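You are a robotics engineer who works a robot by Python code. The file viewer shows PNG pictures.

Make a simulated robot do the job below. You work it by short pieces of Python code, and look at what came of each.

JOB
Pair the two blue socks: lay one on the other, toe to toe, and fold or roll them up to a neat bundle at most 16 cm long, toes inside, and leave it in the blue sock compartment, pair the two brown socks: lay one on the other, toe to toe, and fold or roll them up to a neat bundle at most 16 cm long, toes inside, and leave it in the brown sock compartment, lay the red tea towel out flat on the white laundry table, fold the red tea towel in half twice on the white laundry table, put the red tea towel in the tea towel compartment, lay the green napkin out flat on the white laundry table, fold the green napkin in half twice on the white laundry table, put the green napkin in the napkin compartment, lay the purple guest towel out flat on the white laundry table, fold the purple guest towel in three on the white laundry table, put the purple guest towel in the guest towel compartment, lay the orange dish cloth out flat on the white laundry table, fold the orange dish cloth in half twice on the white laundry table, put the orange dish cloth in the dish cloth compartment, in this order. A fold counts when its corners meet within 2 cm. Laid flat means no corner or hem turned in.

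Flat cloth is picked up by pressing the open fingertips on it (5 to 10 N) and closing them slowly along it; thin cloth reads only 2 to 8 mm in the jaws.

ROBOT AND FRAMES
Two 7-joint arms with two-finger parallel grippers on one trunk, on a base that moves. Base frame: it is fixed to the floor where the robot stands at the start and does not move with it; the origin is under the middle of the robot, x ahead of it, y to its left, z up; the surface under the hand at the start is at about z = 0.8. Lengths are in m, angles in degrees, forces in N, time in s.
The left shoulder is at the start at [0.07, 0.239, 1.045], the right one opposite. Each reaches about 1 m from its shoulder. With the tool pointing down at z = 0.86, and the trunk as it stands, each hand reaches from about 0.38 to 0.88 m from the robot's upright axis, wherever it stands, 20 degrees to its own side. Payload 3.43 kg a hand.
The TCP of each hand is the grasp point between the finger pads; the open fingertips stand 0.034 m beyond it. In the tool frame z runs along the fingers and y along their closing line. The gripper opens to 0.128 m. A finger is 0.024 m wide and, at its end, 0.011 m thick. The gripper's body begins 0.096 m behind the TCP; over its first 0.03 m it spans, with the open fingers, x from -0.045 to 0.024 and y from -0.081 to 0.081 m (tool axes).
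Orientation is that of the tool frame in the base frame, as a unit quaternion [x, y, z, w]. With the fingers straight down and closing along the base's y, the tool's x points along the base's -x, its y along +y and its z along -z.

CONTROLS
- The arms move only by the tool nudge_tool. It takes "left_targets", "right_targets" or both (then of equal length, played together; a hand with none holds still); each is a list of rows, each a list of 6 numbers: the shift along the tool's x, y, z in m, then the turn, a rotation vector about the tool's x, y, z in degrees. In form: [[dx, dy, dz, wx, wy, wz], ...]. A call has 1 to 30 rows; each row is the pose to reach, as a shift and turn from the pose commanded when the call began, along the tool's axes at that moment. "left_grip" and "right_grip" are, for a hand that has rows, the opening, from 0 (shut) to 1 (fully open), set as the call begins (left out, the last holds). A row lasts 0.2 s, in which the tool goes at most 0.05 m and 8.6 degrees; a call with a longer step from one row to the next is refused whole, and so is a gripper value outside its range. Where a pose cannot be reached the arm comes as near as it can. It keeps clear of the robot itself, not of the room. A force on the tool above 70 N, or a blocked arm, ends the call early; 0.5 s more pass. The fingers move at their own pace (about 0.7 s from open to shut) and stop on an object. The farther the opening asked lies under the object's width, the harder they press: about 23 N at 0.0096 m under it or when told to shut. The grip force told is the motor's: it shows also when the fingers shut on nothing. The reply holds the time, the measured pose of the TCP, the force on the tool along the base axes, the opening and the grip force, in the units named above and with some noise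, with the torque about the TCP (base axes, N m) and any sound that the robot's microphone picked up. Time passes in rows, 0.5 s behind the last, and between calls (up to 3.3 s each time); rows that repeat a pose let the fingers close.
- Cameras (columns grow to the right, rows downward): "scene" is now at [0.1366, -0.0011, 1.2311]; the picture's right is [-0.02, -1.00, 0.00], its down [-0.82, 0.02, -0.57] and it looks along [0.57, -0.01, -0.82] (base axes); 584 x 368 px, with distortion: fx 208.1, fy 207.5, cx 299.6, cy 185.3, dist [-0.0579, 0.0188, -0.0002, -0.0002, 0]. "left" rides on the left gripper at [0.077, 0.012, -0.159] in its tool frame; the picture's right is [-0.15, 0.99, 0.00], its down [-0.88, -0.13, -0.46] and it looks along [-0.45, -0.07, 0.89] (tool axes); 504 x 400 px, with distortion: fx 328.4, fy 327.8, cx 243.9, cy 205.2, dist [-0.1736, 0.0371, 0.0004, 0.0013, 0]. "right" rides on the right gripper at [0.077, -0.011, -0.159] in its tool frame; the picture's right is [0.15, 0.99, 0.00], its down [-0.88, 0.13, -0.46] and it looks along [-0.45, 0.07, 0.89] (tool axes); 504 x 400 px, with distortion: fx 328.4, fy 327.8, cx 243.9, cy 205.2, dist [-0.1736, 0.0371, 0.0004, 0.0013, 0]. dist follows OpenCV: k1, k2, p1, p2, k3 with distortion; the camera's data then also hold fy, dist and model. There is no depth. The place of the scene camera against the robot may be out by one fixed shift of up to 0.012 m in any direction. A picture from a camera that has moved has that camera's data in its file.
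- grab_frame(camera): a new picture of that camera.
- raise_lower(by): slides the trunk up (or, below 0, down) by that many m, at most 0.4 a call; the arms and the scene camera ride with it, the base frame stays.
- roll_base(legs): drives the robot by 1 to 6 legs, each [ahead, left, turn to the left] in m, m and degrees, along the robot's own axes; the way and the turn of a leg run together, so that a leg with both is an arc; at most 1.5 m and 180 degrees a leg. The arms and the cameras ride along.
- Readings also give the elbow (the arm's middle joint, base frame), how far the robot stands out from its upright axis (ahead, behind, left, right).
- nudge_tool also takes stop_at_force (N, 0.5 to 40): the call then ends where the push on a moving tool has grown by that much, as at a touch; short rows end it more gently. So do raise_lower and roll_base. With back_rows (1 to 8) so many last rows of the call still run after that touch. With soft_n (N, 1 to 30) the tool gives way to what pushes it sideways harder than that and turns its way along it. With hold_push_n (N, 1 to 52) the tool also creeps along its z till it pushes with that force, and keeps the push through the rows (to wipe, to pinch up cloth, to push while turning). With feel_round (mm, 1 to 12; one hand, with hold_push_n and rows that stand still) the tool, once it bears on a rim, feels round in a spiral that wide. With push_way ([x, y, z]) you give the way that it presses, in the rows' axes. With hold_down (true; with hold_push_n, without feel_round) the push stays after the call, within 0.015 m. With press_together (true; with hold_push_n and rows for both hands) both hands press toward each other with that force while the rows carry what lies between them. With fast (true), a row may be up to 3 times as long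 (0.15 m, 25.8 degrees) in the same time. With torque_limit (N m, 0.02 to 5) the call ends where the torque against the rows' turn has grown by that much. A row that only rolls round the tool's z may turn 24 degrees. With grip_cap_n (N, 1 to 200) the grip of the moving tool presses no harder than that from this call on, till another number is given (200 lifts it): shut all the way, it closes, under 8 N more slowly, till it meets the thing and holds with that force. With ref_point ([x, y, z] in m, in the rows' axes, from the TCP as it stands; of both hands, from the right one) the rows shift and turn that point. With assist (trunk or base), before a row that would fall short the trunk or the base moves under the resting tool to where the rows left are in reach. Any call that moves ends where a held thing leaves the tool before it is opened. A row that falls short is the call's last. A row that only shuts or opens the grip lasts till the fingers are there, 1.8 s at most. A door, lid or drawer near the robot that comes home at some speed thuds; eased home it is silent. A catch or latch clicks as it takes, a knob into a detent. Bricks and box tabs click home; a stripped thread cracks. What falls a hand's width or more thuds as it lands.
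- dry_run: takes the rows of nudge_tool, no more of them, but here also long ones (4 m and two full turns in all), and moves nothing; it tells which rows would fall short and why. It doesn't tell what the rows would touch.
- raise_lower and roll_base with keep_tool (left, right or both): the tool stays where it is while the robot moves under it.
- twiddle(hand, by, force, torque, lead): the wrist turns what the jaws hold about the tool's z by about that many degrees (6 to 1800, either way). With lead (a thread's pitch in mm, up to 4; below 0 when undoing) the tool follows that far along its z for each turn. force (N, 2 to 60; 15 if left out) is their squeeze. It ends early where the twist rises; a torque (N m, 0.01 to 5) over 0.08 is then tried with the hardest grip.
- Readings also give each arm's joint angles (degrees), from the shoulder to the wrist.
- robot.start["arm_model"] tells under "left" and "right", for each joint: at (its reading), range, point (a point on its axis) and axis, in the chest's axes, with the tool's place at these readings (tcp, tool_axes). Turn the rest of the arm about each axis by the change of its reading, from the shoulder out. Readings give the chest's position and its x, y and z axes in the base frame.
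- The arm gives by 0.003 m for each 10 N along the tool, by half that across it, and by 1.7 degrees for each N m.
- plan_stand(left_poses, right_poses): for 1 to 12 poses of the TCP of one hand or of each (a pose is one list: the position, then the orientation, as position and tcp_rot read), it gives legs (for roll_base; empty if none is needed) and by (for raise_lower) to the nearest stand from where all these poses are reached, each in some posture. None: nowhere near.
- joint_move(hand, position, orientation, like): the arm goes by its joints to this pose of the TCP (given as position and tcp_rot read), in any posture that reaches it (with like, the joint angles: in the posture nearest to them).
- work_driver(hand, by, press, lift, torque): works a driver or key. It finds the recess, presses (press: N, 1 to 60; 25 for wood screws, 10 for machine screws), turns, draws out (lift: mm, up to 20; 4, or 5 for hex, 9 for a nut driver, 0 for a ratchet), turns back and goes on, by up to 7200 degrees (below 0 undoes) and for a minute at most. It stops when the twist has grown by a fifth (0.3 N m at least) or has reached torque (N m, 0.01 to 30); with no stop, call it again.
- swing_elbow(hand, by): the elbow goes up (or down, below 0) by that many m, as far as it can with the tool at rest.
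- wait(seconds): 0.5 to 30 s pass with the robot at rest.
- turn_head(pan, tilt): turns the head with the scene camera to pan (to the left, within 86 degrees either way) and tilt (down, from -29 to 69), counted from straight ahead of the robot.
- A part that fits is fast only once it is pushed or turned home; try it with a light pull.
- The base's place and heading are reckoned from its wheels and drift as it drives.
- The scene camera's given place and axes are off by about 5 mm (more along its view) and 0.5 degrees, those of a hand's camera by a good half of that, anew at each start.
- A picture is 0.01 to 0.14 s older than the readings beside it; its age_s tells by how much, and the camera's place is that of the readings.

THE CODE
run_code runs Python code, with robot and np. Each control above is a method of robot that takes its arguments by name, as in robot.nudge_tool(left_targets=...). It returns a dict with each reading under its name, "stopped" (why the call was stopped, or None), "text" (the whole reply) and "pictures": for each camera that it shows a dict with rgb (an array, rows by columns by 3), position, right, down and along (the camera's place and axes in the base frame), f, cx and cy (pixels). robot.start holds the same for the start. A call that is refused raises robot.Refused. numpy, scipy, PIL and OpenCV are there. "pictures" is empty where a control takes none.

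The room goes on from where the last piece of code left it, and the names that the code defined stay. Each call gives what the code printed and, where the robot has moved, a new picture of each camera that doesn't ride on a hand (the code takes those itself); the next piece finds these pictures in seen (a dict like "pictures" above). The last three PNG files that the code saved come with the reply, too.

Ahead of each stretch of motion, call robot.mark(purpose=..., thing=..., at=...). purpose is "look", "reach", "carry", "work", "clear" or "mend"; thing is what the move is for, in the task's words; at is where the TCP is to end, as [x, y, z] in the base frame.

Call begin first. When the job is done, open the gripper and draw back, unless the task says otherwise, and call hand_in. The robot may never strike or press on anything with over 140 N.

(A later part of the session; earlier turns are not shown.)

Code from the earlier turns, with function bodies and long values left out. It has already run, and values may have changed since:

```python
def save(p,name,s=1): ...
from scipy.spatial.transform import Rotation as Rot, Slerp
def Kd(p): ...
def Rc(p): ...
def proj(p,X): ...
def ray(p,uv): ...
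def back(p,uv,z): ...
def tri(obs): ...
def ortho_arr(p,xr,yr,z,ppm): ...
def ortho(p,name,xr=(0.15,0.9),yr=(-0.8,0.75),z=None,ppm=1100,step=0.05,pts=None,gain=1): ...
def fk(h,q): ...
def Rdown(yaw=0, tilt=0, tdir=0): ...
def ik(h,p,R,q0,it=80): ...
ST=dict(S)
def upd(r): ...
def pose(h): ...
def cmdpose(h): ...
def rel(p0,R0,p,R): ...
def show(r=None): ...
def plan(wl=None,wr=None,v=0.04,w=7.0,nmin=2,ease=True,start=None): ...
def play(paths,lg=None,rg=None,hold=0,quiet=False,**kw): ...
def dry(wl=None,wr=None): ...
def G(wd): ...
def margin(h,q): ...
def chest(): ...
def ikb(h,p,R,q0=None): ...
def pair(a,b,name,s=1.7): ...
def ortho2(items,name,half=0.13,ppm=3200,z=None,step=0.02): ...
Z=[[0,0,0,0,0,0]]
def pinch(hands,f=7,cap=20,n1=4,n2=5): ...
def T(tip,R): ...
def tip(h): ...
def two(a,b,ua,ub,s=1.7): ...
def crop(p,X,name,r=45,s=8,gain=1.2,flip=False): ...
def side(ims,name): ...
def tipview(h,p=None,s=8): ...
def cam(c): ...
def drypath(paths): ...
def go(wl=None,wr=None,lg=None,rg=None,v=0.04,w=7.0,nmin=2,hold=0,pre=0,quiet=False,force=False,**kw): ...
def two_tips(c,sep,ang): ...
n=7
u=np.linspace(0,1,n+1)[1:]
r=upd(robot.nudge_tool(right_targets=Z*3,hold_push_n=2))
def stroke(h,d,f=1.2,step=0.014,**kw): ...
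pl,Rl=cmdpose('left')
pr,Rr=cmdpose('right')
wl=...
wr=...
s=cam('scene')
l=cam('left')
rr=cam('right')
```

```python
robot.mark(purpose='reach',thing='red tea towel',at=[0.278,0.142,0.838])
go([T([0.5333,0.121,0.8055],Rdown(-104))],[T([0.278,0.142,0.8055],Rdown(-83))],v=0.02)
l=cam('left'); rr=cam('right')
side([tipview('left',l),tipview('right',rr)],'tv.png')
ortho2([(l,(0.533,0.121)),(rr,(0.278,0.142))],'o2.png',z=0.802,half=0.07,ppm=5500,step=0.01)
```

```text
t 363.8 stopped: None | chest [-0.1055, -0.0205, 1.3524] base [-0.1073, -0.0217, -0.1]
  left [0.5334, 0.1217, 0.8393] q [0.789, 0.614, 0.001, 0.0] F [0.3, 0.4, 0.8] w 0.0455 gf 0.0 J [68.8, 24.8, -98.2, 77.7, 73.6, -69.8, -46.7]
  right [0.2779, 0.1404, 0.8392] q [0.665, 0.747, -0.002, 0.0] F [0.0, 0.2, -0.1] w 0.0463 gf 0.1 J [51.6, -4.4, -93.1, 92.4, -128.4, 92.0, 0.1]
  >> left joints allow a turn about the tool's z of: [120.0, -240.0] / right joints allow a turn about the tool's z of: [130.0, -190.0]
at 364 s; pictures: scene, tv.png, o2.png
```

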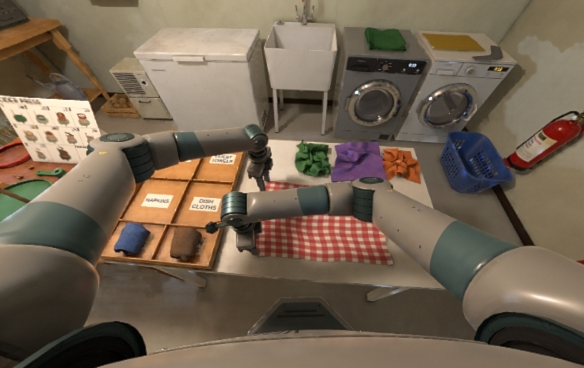

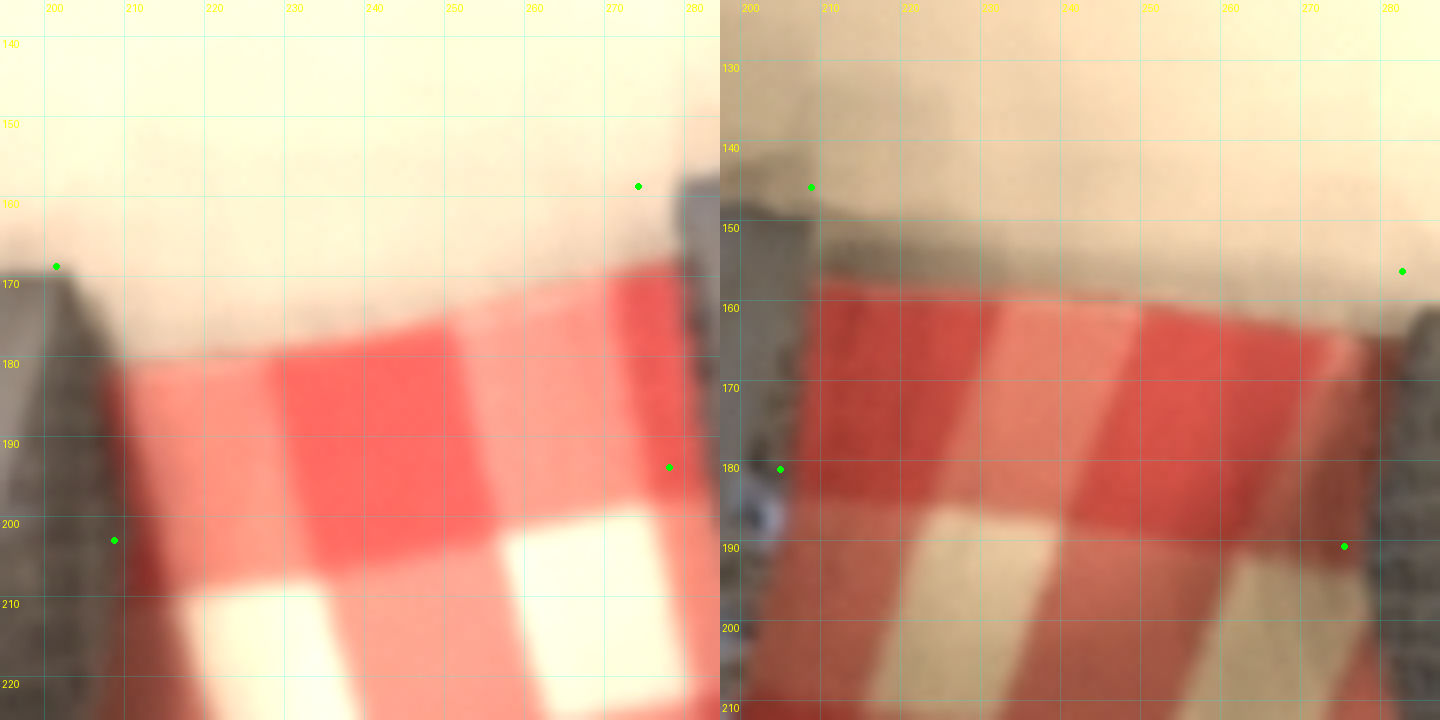

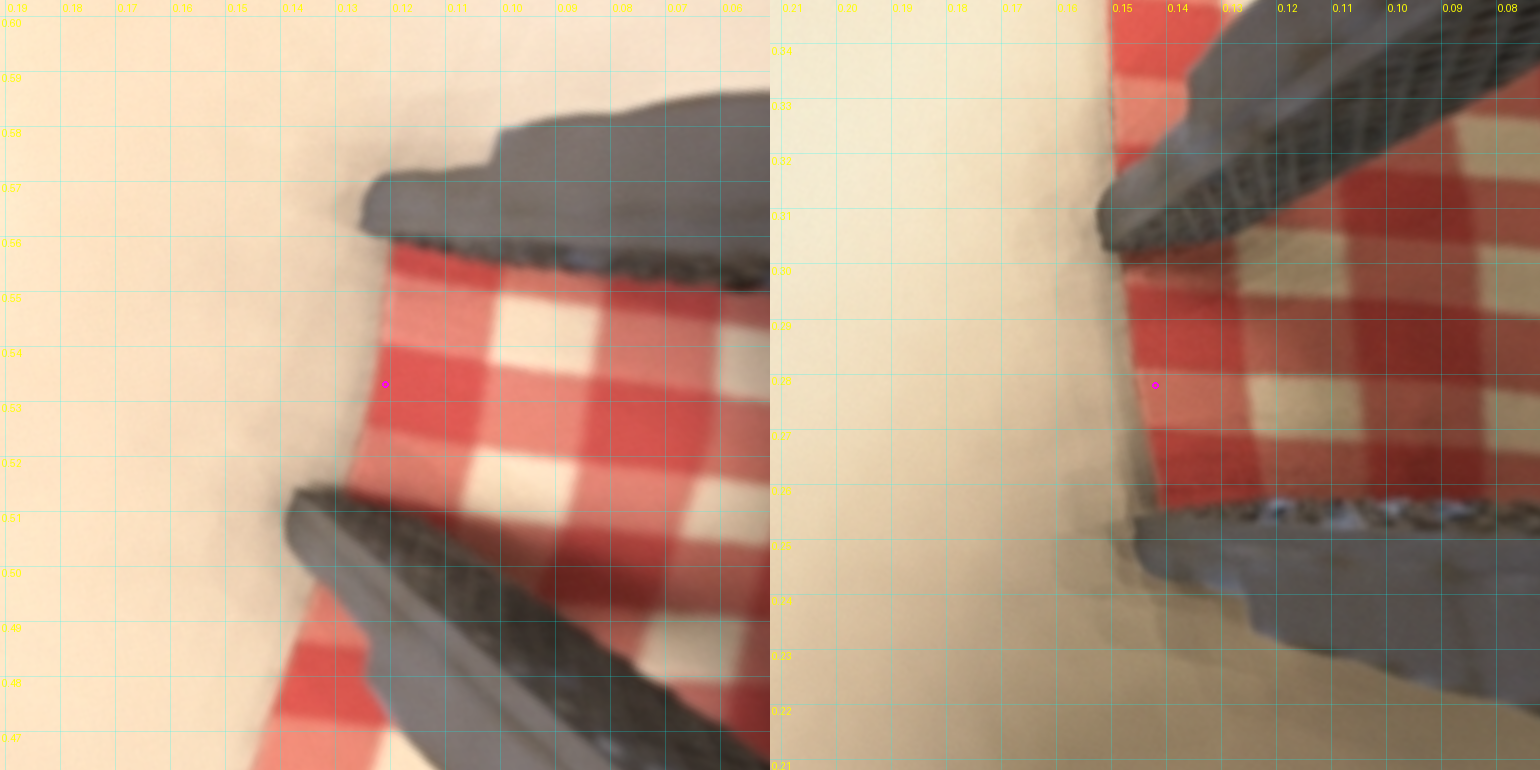

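```python
def pinch2(sh,f=7,cap=20,pre=None,n1=4):
    """sh: dict hand -> shift along tool y while closing"""
    a={h+'_targets':[[0,(pre or {}).get(h,0),0,0,0,0]]*n1 for h in sh}
    r=upd(robot.nudge_tool(hold_push_n=f,**a))
    print('pressed',[(h,ST[h+'_position'],ST[h+'_contact_force']) for h in sh])
    a={h+'_targets':[[0,d*k,0,0,0,0] for k in(0.5,0.85,1,1,1)] for h,d in sh.items()}; a.update({h+'_grip':0 for h in sh})
    r=upd(robot.nudge_tool(hold_push_n=f,grip_cap_n=cap,**a)); show(r); return r
robot.mark(purpose='work',thing='red tea towel',at=[0.296,0.143,0.835])
pinch2({'left':-0.018,'right':0.018},pre={'left':-0.002})
l=cam('left'); rr=cam('right')
pair(l,rr,'lr.png')
```

```text
pressed [('left', [0.5323, 0.121, 0.8352], [-0.8, 0.9, 8.8]), ('right', [0.2786, 0.1404, 0.8361], [1.0, -1.7, 9.6])]
t 366.5 stopped: None | chest [-0.1073, -0.0211, 1.3515] base [-0.1073, -0.0217, -0.1]
  left [0.5149, 0.1252, 0.8354] q [0.789, 0.615, 0.001, 0.002] F [-1.2, -0.5, 7.1] w 0.0025 gf 16.5 J [68.0, 26.8, -98.3, 81.8, 71.8, -69.5, -44.2]
  right [0.2953, 0.1434, 0.8354] q [0.664, 0.748, -0.003, 0.0] F [-1.7, -1.0, 6.9] w 0.0027 gf 23.0 J [52.3, -4.8, -92.6, 88.9, -127.6, 90.4, -2.5]
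  >> left joints allow a turn about the tool's z of: [130.0, -230.0] / right joints allow a turn about the tool's z of: [140.0, -180.0]
at 366 s; pictures: scene, lr.png
```

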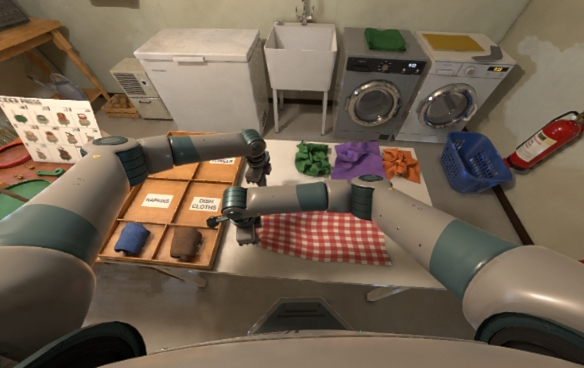

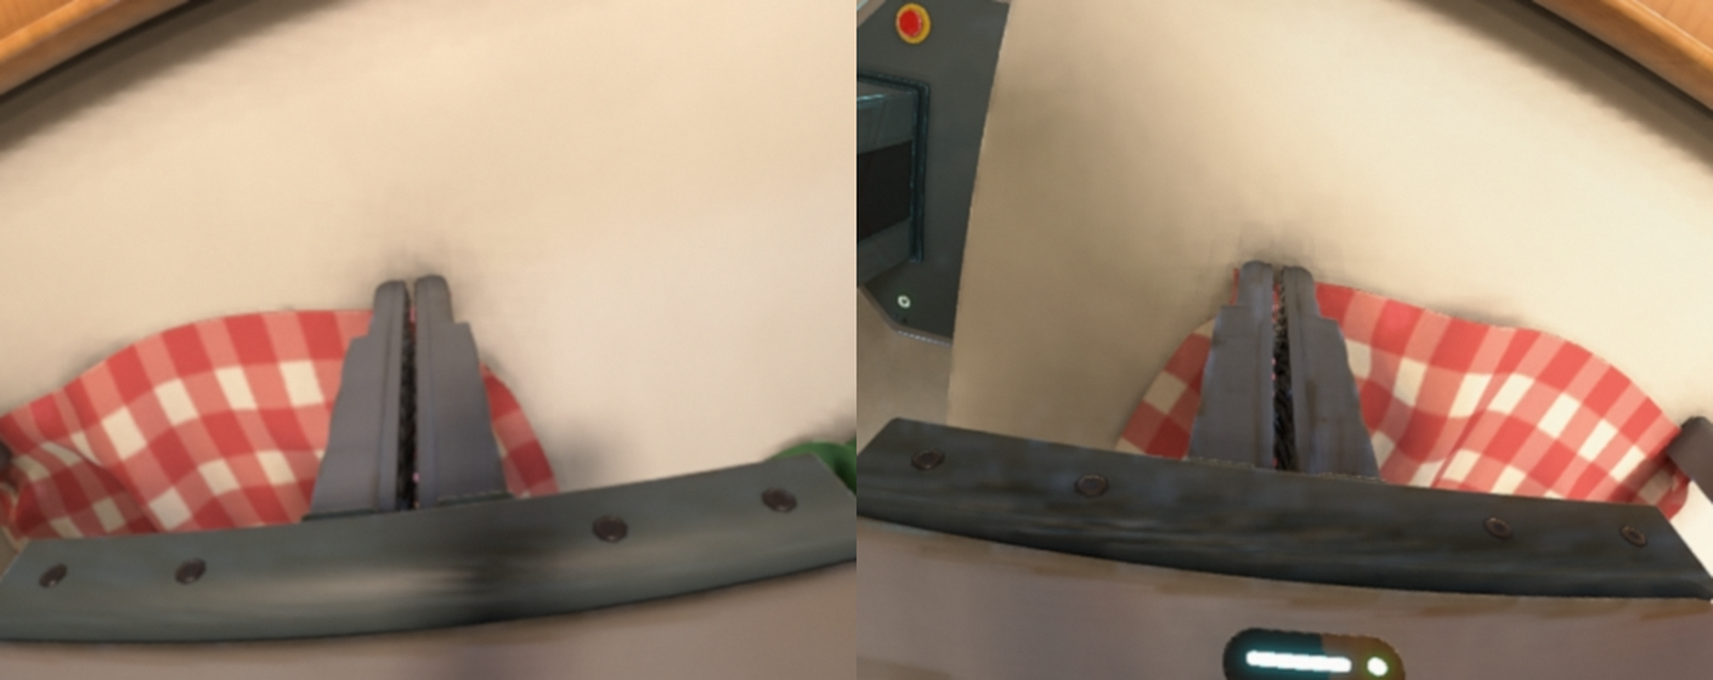

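```python
robot.mark(purpose='work',thing='red tea towel',at=[0.28,-0.02,1.01])
def hands(c,sep,ang,Rl,Rr=None):
    # far hand = left, near hand = right ; ang = direction of hem from +x
    e=np.array([np.cos(np.radians(ang)),np.sin(np.radians(ang)),0]); c=np.array(c,float)
    return T(c+e*sep/2,Rl),T(c-e*sep/2,Rl if Rr is None else Rr)
W=[hands([0.405,0.137,0.85],0.222,-5,Rdown(-100),Rdown(-88)),
   hands([0.405,0.135,0.98],0.224,-5,Rdown(-95)),
   hands([0.398,0.07,0.995],0.224,-5,Rdown(-95)),
   hands([0.388,-0.03,0.975],0.224,-5,Rdown(-95))]
go([w[0] for w in W],[w[1] for w in W],v=0.025)
s=cam('scene'); l=cam('left'); rr=cam('right')
pair(l,rr,'lr.png'); save(s,'s.png',2)
ortho(s,'o.png',(0.1,0.65),(-0.45,0.25),0.802,1500,0.05)
```

```text
t 370.9 stopped: None | chest [-0.1054, -0.0209, 1.3491] base [-0.1073, -0.0217, -0.1]
  left [0.498, -0.0401, 1.0086] q [0.737, 0.676, 0.001, 0.0] F [0.4, 0.5, -0.1] w 0.0023 gf 22.8 J [80.7, 12.5, -92.4, 87.5, 80.8, -85.3, -19.3]
  right [0.2777, -0.0236, 1.008] q [0.737, 0.676, 0.002, -0.001] F [0.2, 0.2, -0.3] w 0.0025 gf 22.8 J [71.7, 15.9, -90.3, 127.2, -107.7, 96.3, 25.0]
  >> left joints allow a turn about the tool's z of: [150.0, -200.0] / right joints allow a turn about the tool's z of: [150.0, -200.0]
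at 371 s; pictures: scene, lr.png, s.png, o.png
```

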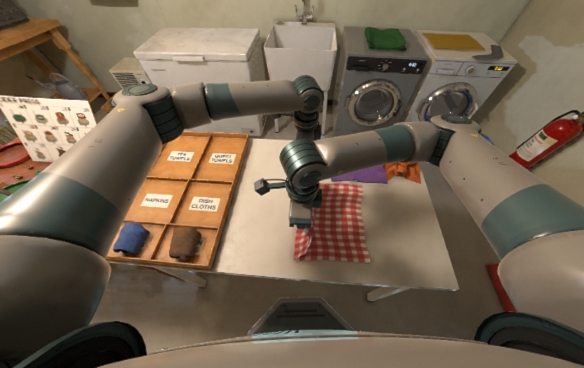

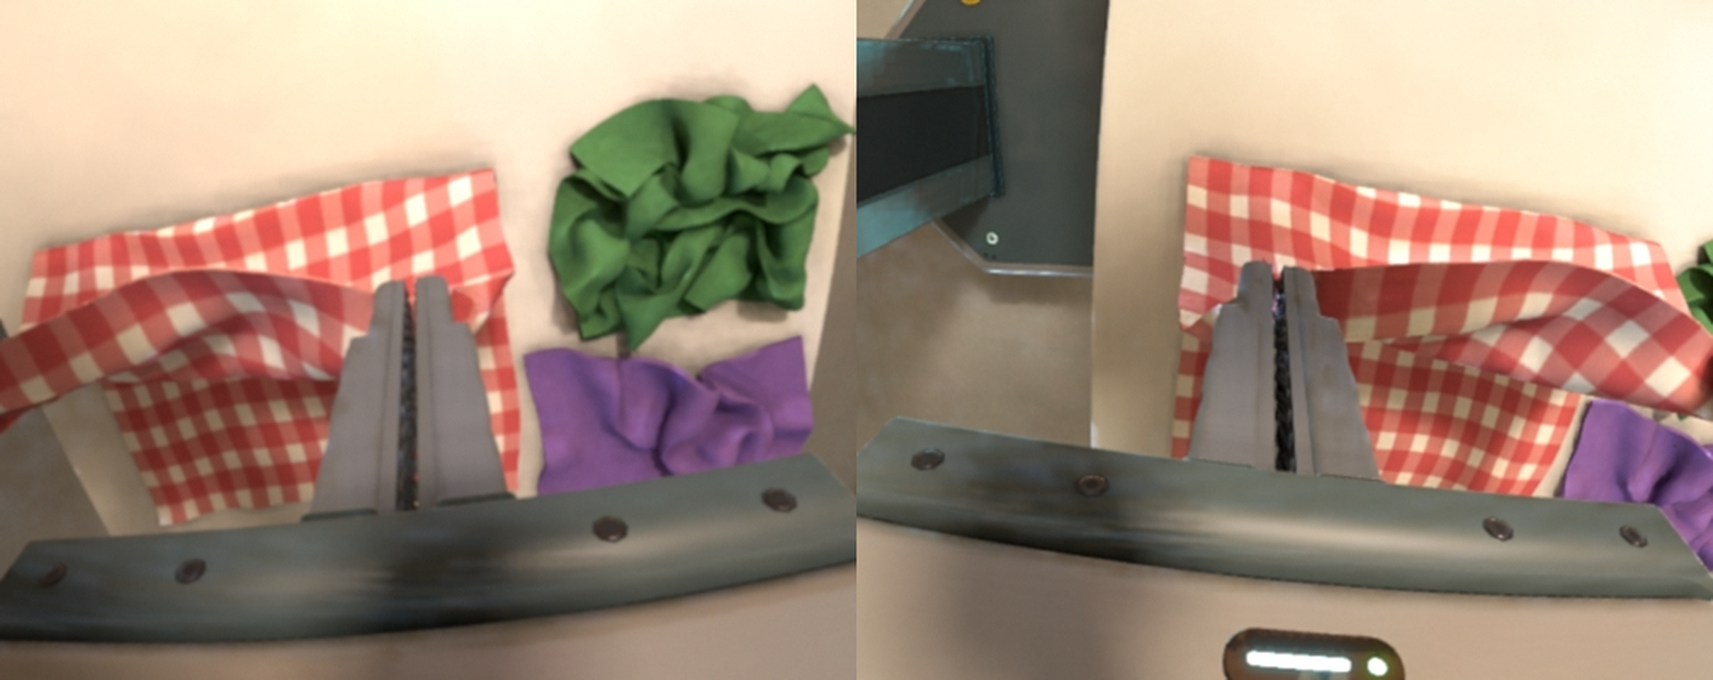

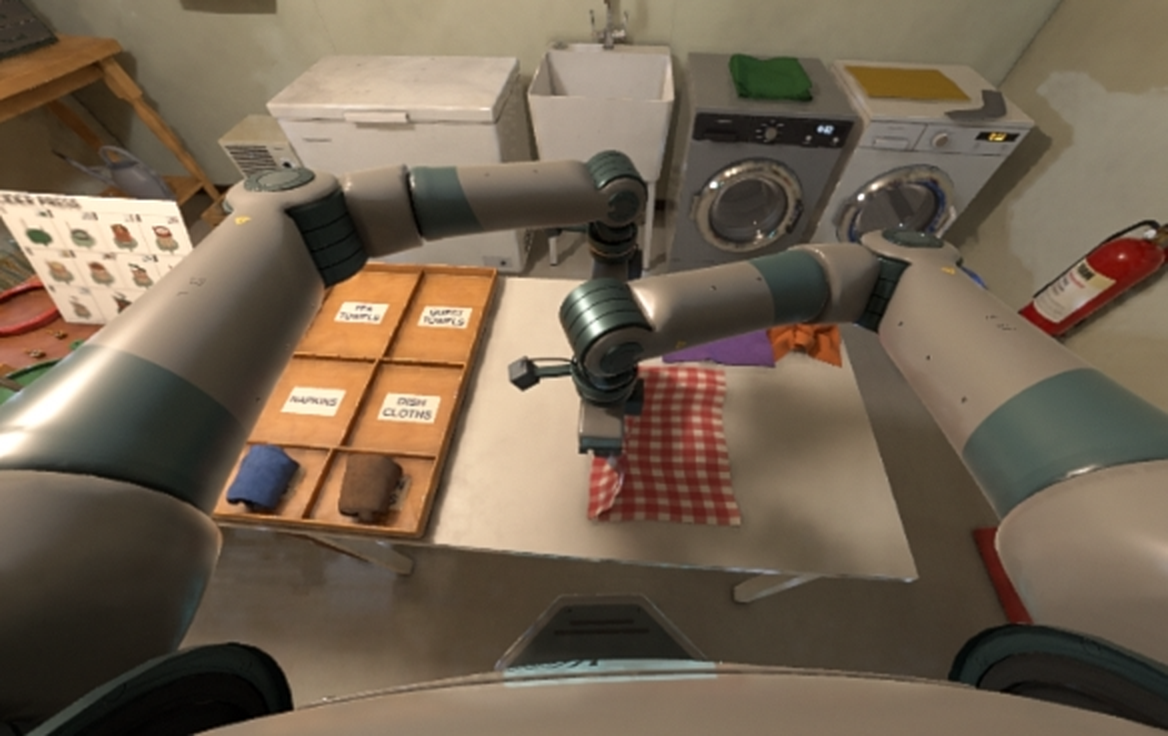

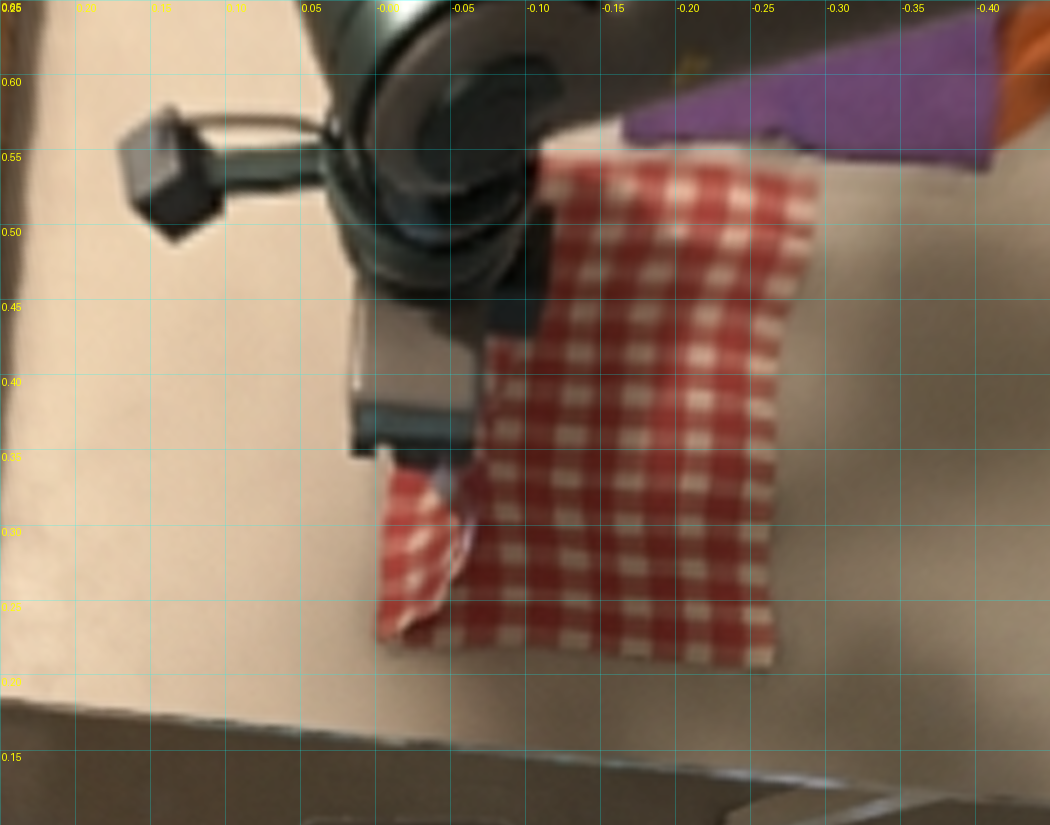

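```python
for beta in (0,20,30):
    R=Rdown(-95.4,beta,84.6)
    a,b=hands([0.371,-0.255,0.81],0.222,-5.4,R)
    print(beta,a[0].round(3),b[0].round(3))
    dry([a],[b])
    q=lambda x:list(x[0])+list(Rot.from_matrix(x[1]).as_quat())
    print(robot.plan_stand(left_poses=[q(a)],right_poses=[q(b)])['text'])
```

```text
0 [ 0.482 -0.265  0.844] [ 0.26  -0.245  0.844]
left hand would fall short: row 1 (row 1: joint 2 at its end (1 is at the shoulder); short by 0.016 m and 0.0 degrees; the last pose is in reach with the trunk moved by -0.25 m; with assist the robot looks for a place from which the rows are in reach)
legs: [[0.075, -0.15, 0.0]]
by: 0.0
20 [ 0.48  -0.277  0.842] [ 0.259 -0.256  0.842]
left hand would fall short: row 1 (row 1: joint 2 at its end (1 is at the shoulder); short by 0.087 m and 6.0 degrees; no clear posture reaches the last pose from here; it does with the base 0.0 m ahead and -0.1 to the left and the trunk moved by -0.15; with assist the robot looks for a place from which the rows are in reach)
legs: [[0.075, -0.075, 0.0], [0.0, 0.0, -30.0]]
by: 0.0
30 [ 0.48  -0.282  0.839] [ 0.259 -0.261  0.839]
left hand would fall short: row 1 (row 1: joint 2 at its end (1 is at the shoulder); short by 0.111 m and 11.0 degrees; no clear posture reaches the last pose from here; it does with the base 0.0 m ahead and -0.2 to the left and the trunk moved by -0.15; with assist the robot looks for a place from which the rows are in reach)
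legs: [[0.075, -0.15, 0.0], [0.0, 0.0, -15.0]]
by: -0.1
at 371 s; pictures: scene
```

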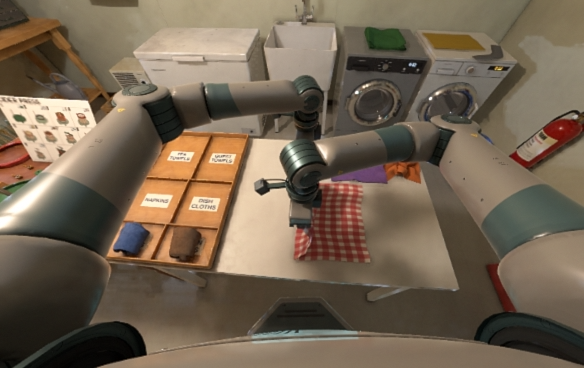

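```python
for dx,dy in ((0,0.12),(0,0.16),(-0.03,0.13),(-0.04,0.16)):
  for beta in (20,30):
    R=Rdown(-95.4,beta,84.6)
    a,b=hands([0.371+dx,-0.255+dy,0.81],0.222,-5.4,R)
    a2,b2=hands([0.371+dx,-0.255+dy,0.81],0.262,-5.4,R)
    print(dx,dy,beta,end=' '); dry([a,a2],[b,b2])
print({k:v for k,v in ST.items() if 'stand' in k or 'out' in k})
```

```text
0 0.12 20 left hand would fall short: row 2 (row 2: joint 2 at its end (1 is at the shoulder); short by 0.006 m and 0.0 degrees; the last pose is in reach with the trunk moved by -0.2 m; with assist the robot looks for a place from which the rows are in reach)
0 0.12 30 left hand would fall short: row 1, 2 (row 1: joint 2 at its end (1 is at the shoulder); short by 0.025 m and 4.0 degrees; the last pose is in reach with the trunk moved by -0.25 m; with assist the robot looks for a place from which the rows are in reach)
0 0.16 20 every row is in reach
0 0.16 30 left hand would fall short: row 2 (row 2: joint 2 at its end (1 is at the shoulder); short by 0.017 m and 0.0 degrees; the last pose is in reach with the trunk moved by -0.2 m; with assist the robot looks for a place from which the rows are in reach)
-0.03 0.13 20 every row is in reach
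-0.03 0.13 30 left hand would fall short: row 1, 2 (row 1: joint 2 at its end (1 is at the shoulder); short by 0.008 m and 1.0 degrees; the last pose is in reach with the trunk moved by -0.2 m; with assist the robot looks for a place from which the rows are in reach)
-0.04 0.16 20 every row is in reach
-0.04 0.16 30 every row is in reach
{'stands out': [0.677, 0.299, 0.366, 0.393], "left joints allow a turn about the tool's z of": [150.0, -200.0], "right joints allow a turn about the tool's z of": [150.0, -200.0], 'right hand out of reach, approached as far as the arm can': 'row 12 (row 12: joint 4 at its end (1 is at the shoulder); short by 0.029 m and 2.0 degrees)'}
at 371 s; pictures: scene
```

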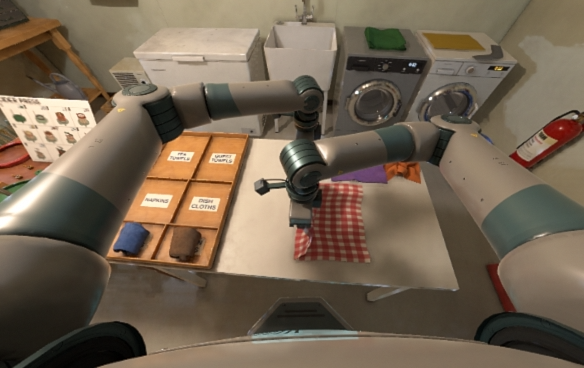

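```python
print(back(s,[(738/2,600/2),(412/2,572/2),(800/2,578/2)],0.02).round(3))
for z in (0.2,0.3,0.35): print(z,back(s,[(557/2,597/2),(652/2,597/2),(712/2,660/2),(497/2,665/2)],z).round(3).tolist())
```

```text
[[ 0.153 -0.466  0.02 ]
 [ 0.261  0.616  0.02 ]
 [ 0.211 -0.689  0.02 ]]
0.2 [[0.161, 0.105, 0.2], [0.155, -0.167, 0.2], [-0.004, -0.316, 0.2], [-0.001, 0.26, 0.2]]
0.3 [[0.151, 0.096, 0.3], [0.145, -0.157, 0.3], [-0.002, -0.294, 0.3], [0.001, 0.239, 0.3]]
0.35 [[0.146, 0.091, 0.35], [0.14, -0.151, 0.35], [-0.001, -0.283, 0.35], [0.002, 0.228, 0.35]]
at 371 s; pictures: none, as the robot has not moved
```

```python
robot.mark(purpose='work',thing='red tea towel',at=[0.26,-0.245,0.845])
r=upd(robot.roll_base(legs=[[0.0,-0.145,0]],keep_tool='both')); show(r)
s=cam('scene'); l=cam('left'); rr=cam('right')
pair(l,rr,'lr.png')
ortho(s,'o.png',(0.1,0.65),(-0.45,0.25),0.802,1500,0.05)
print(cmdpose('left')[0],cmdpose('right')[0])
```

```text
t 374.5 stopped: None | chest [-0.1056, -0.1673, 1.3518] base [-0.1088, -0.1679, -0.1]
  left [0.4975, -0.0395, 1.0072] q [0.737, 0.676, 0.0, 0.0] F [0.4, 0.3, -0.3] w 0.0023 gf 23.2 J [80.3, 30.4, -92.2, 98.1, 80.3, -84.2, -26.5]
  right [0.278, -0.0239, 1.0081] q [0.737, 0.676, 0.002, 0.0] F [0.1, 0.3, -0.2] w 0.0025 gf 22.5 J [71.6, -3.7, -90.3, 108.2, -107.7, 96.4, 25.7]
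[ 0.4975 -0.0395  1.0072] [ 0.278  -0.0239  1.0081]
at 375 s; pictures: scene, lr.png, o.png
```

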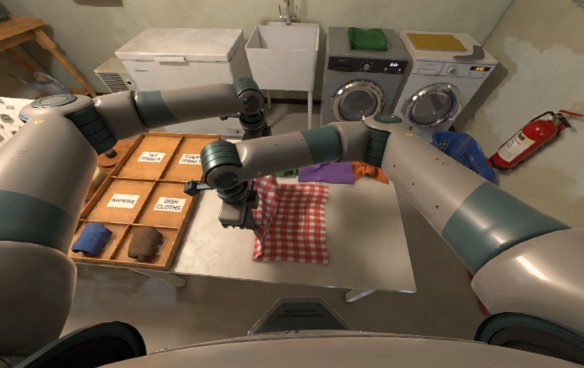

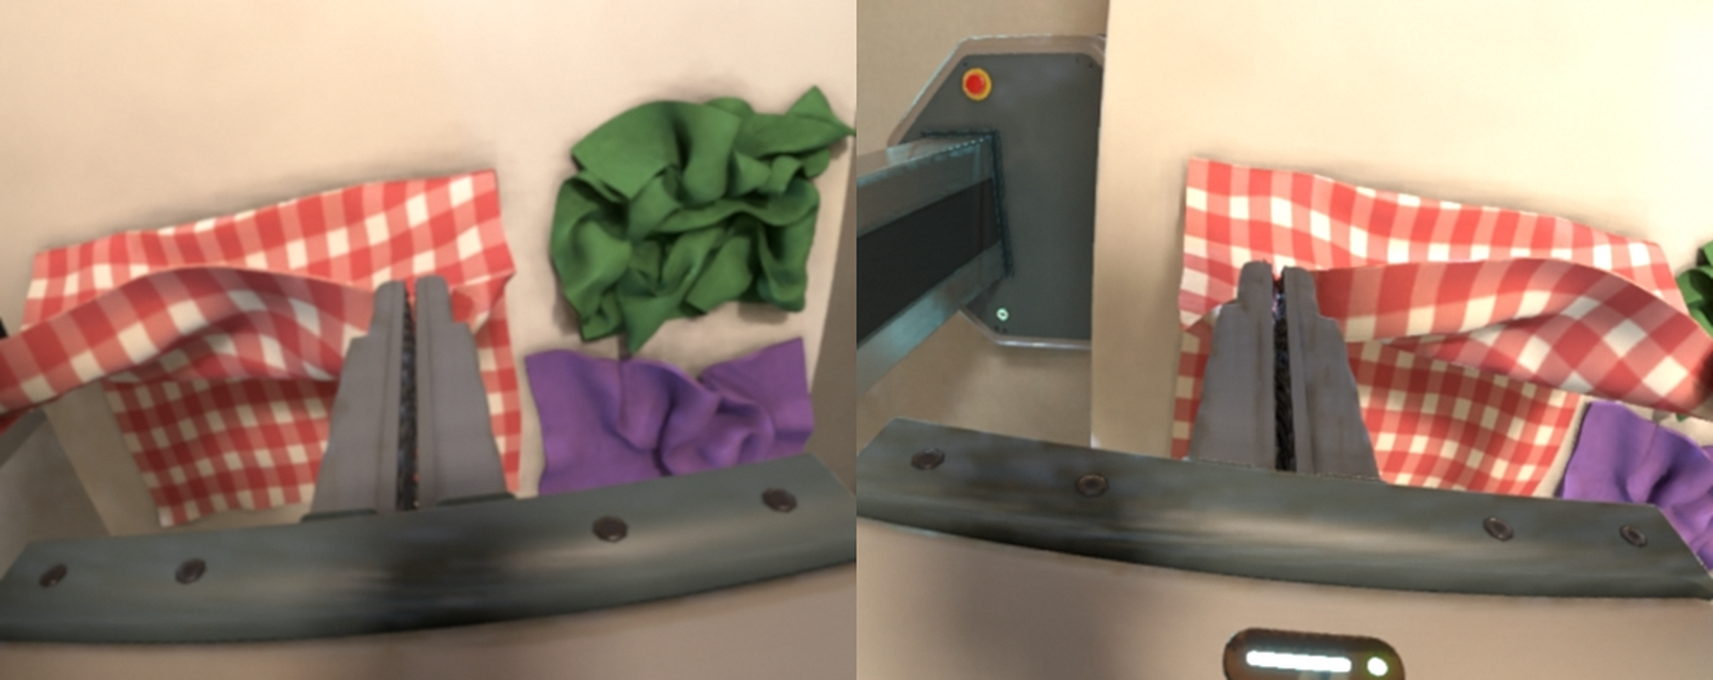

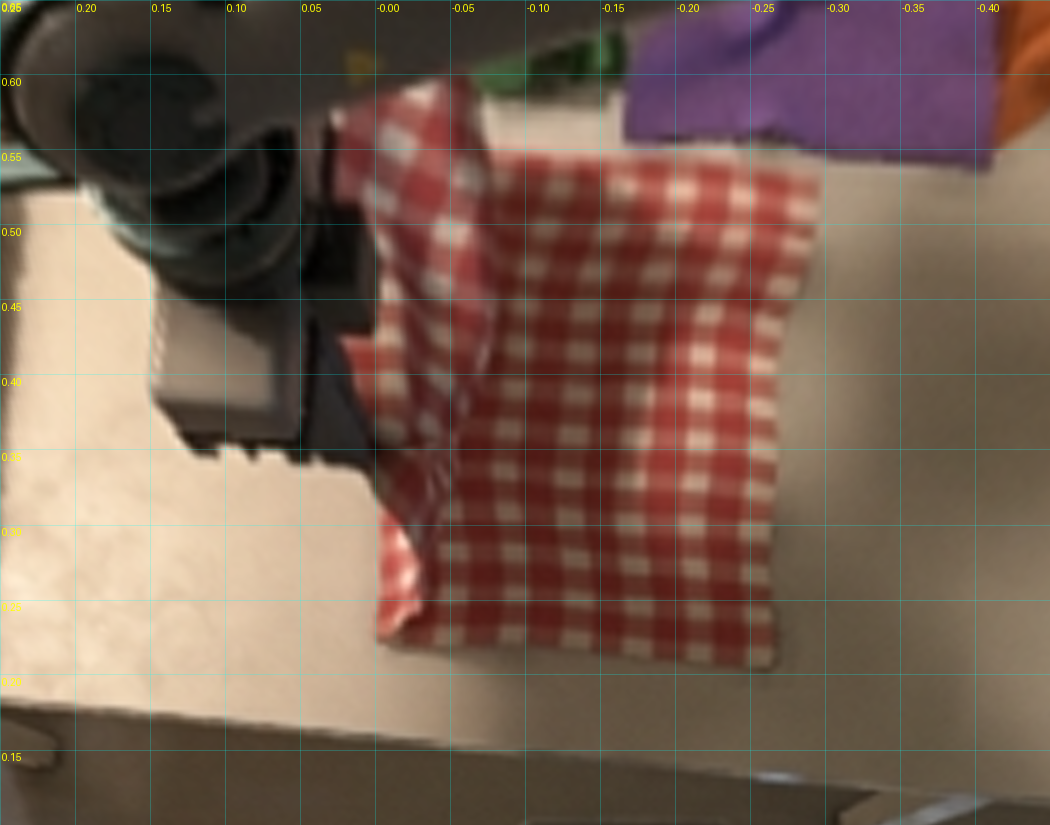

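```python
Rt=lambda b:Rdown(-95.4,b,84.6)
W=[hands([0.381,-0.13,0.945],0.229,-5.4,Rt(8)),
   hands([0.375,-0.205,0.885],0.231,-5.4,Rt(17)),
   hands([0.372,-0.245,0.83],0.231,-5.4,Rt(20))]
go([w[0] for w in W],[w[1] for w in W],v=0.025)
s=cam('scene'); l=cam('left'); rr=cam('right')
pair(l,rr,'lr.png')
ortho(s,'o.png',(0.15,0.62),(-0.40,0.1),0.803,2000,0.05)
ortho2([(l,(0.49,-0.22)),(rr,(0.25,-0.2))],'o2.png',z=0.803,half=0.13)
```

```text
t 378.4 stopped: None | chest [-0.1067, -0.1706, 1.35] base [-0.1088, -0.1678, -0.1]
  left [0.4869, -0.2693, 0.8609] q [0.728, 0.663, 0.131, -0.116] F [-0.1, 0.6, 0.4] w 0.0023 gf 23.1 J [69.7, -13.1, -104.1, 53.3, 70.5, -89.3, -22.9]
  right [0.2559, -0.2464, 0.8598] q [0.729, 0.662, 0.13, -0.116] F [-0.3, -0.6, 0.4] w 0.0023 gf 22.9 J [52.9, 39.9, -97.2, 128.6, -135.1, 65.3, 8.6]
  >> left joints allow a turn about the tool's z of: [150.0, -200.0] / right joints allow a turn about the tool's z of: [230.0, -230.0]
at 378 s; pictures: scene, lr.png, o.png, o2.png
```

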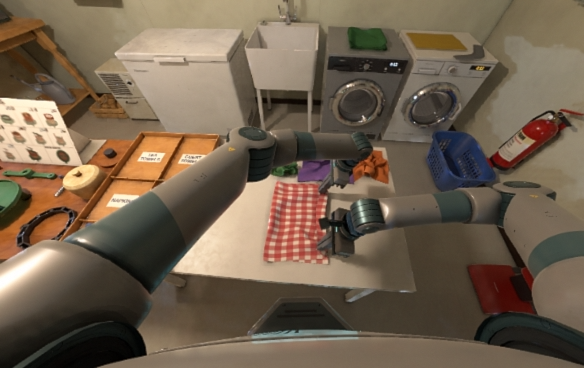

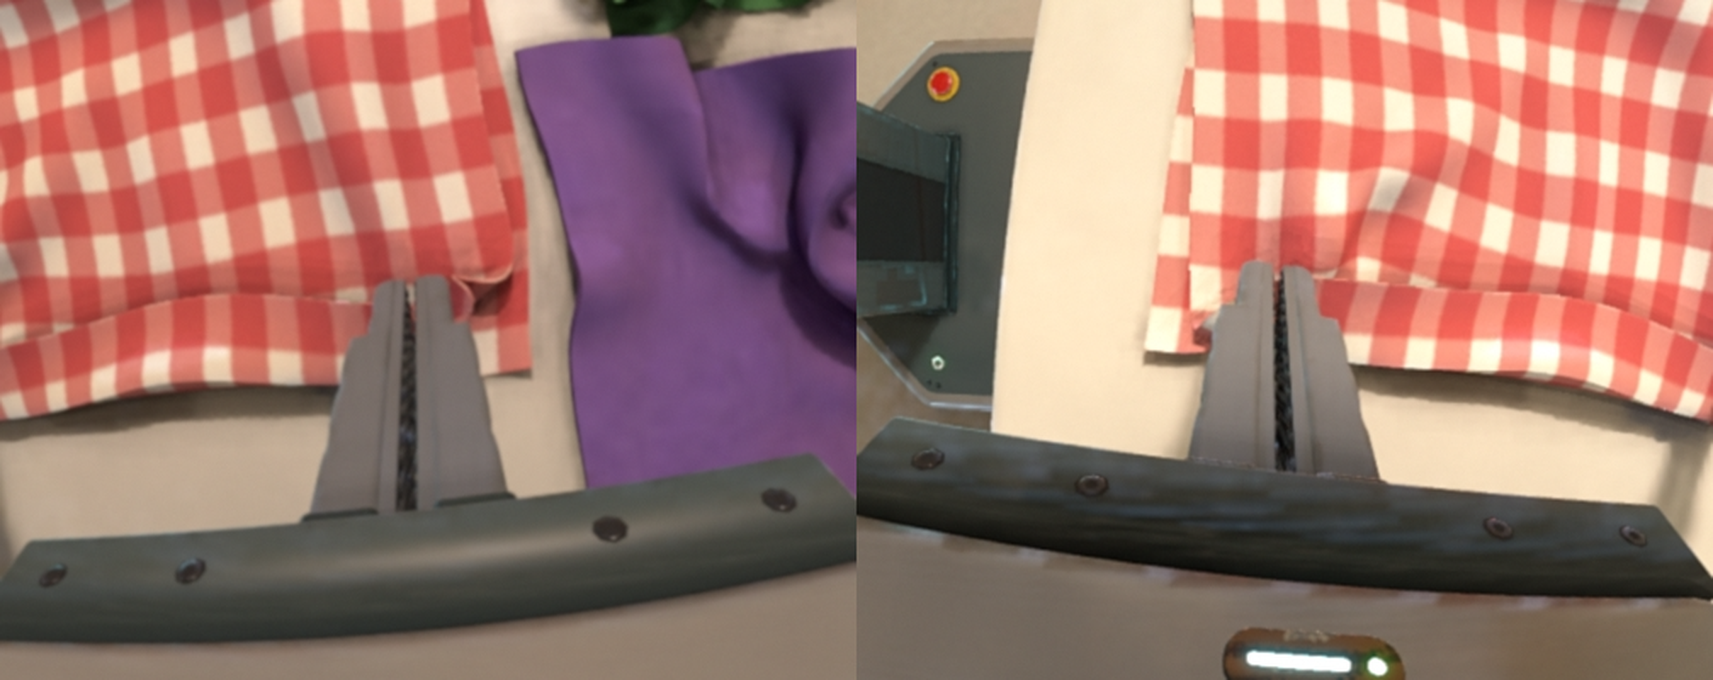

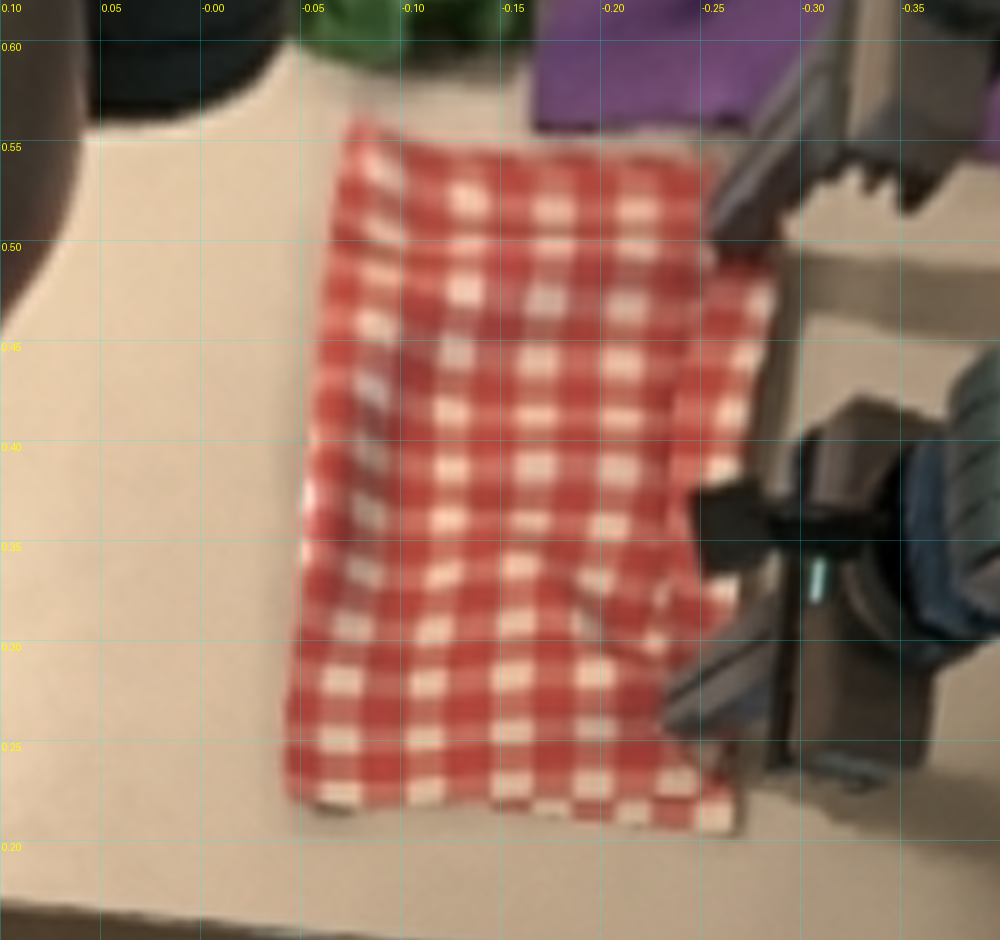

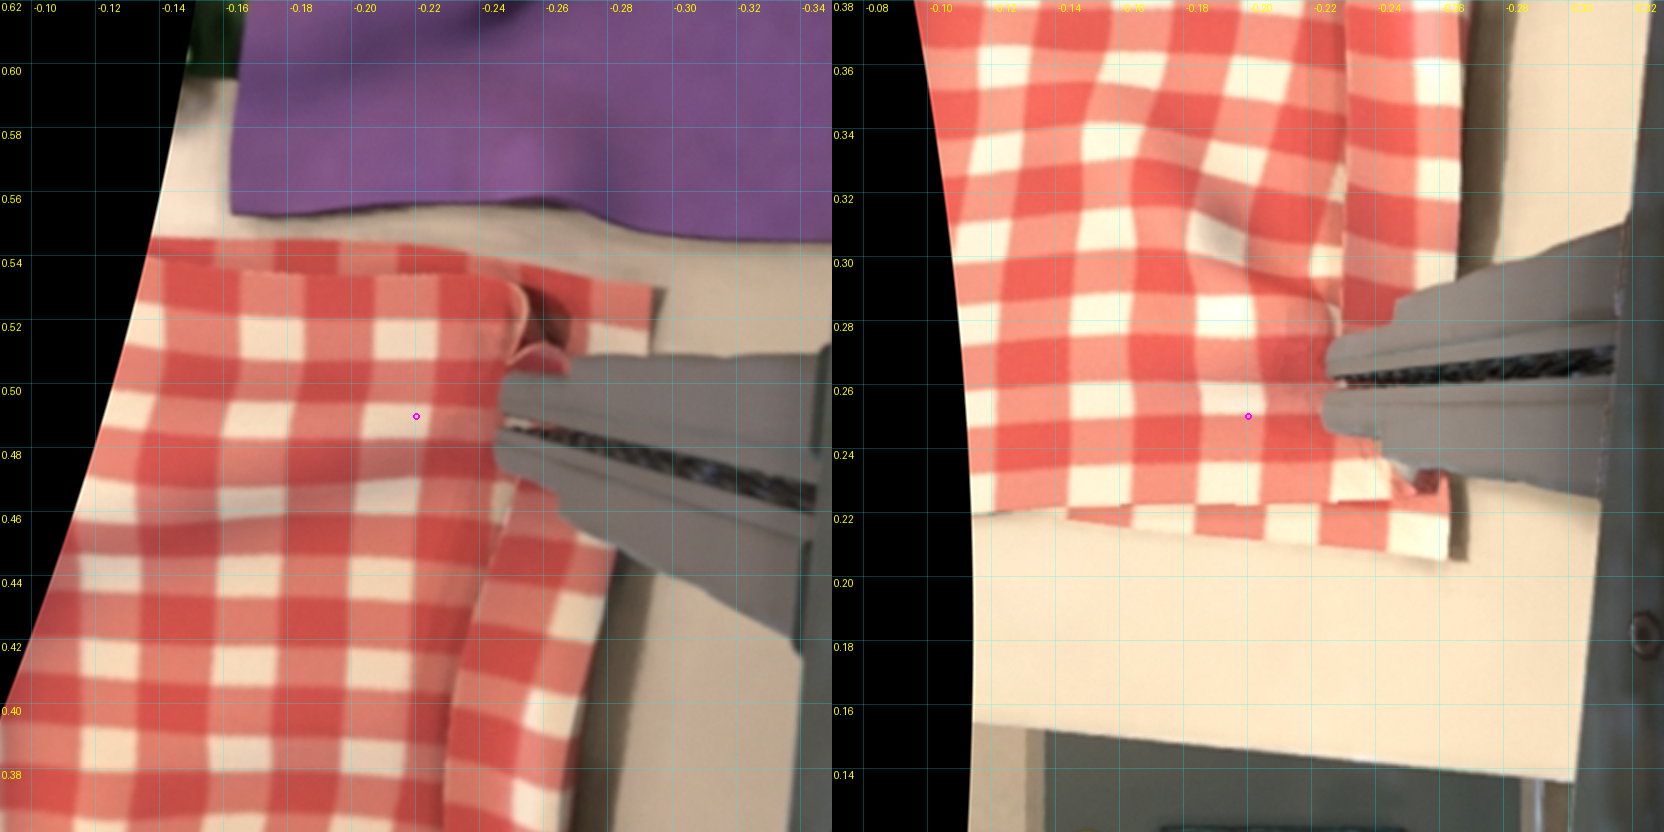

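```python
robot.mark(purpose='mend',thing='red tea towel',at=[0.26,-0.22,0.845])
W=[hands([0.376,-0.19,0.93],0.231,-5.4,Rt(15)),
   hands([0.384,-0.10,1.025],0.231,-5.4,Rt(5)),
   hands([0.389,-0.045,1.048],0.231,-5.4,Rt(0)),
   hands([0.392,-0.015,1.02],0.231,-5.4,Rt(0)),
   hands([0.391,-0.02,0.975],0.231,-5.4,Rt(0))]
go([w[0] for w in W],[w[1] for w in W],v=0.03)
s=cam('scene'); l=cam('left'); rr=cam('right')
pair(l,rr,'lr.png')
ortho(s,'o.png',(0.15,0.62),(-0.40,0.1),0.803,2000,0.05)
```

```text
t 382.7 stopped: None | chest [-0.1063, -0.1677, 1.3526] base [-0.1088, -0.1677, -0.1]
  left [0.5059, -0.0291, 1.0094] q [0.741, 0.672, 0.0, -0.001] F [0.5, -0.8, 0.7] w 0.0023 gf 23.0 J [79.2, 31.0, -90.5, 96.7, 79.8, -85.2, -29.2]
  right [0.2747, -0.009, 1.0119] q [0.739, 0.674, -0.001, 0.0] F [-0.5, 0.3, 1.6] w 0.0023 gf 22.7 J [73.7, -5.8, -92.1, 106.2, -105.8, 94.1, 26.6]
  >> left joints allow a turn about the tool's z of: [140.0, -210.0] / right joints allow a turn about the tool's z of: [150.0, -200.0]
at 383 s; pictures: scene, lr.png, o.png
```

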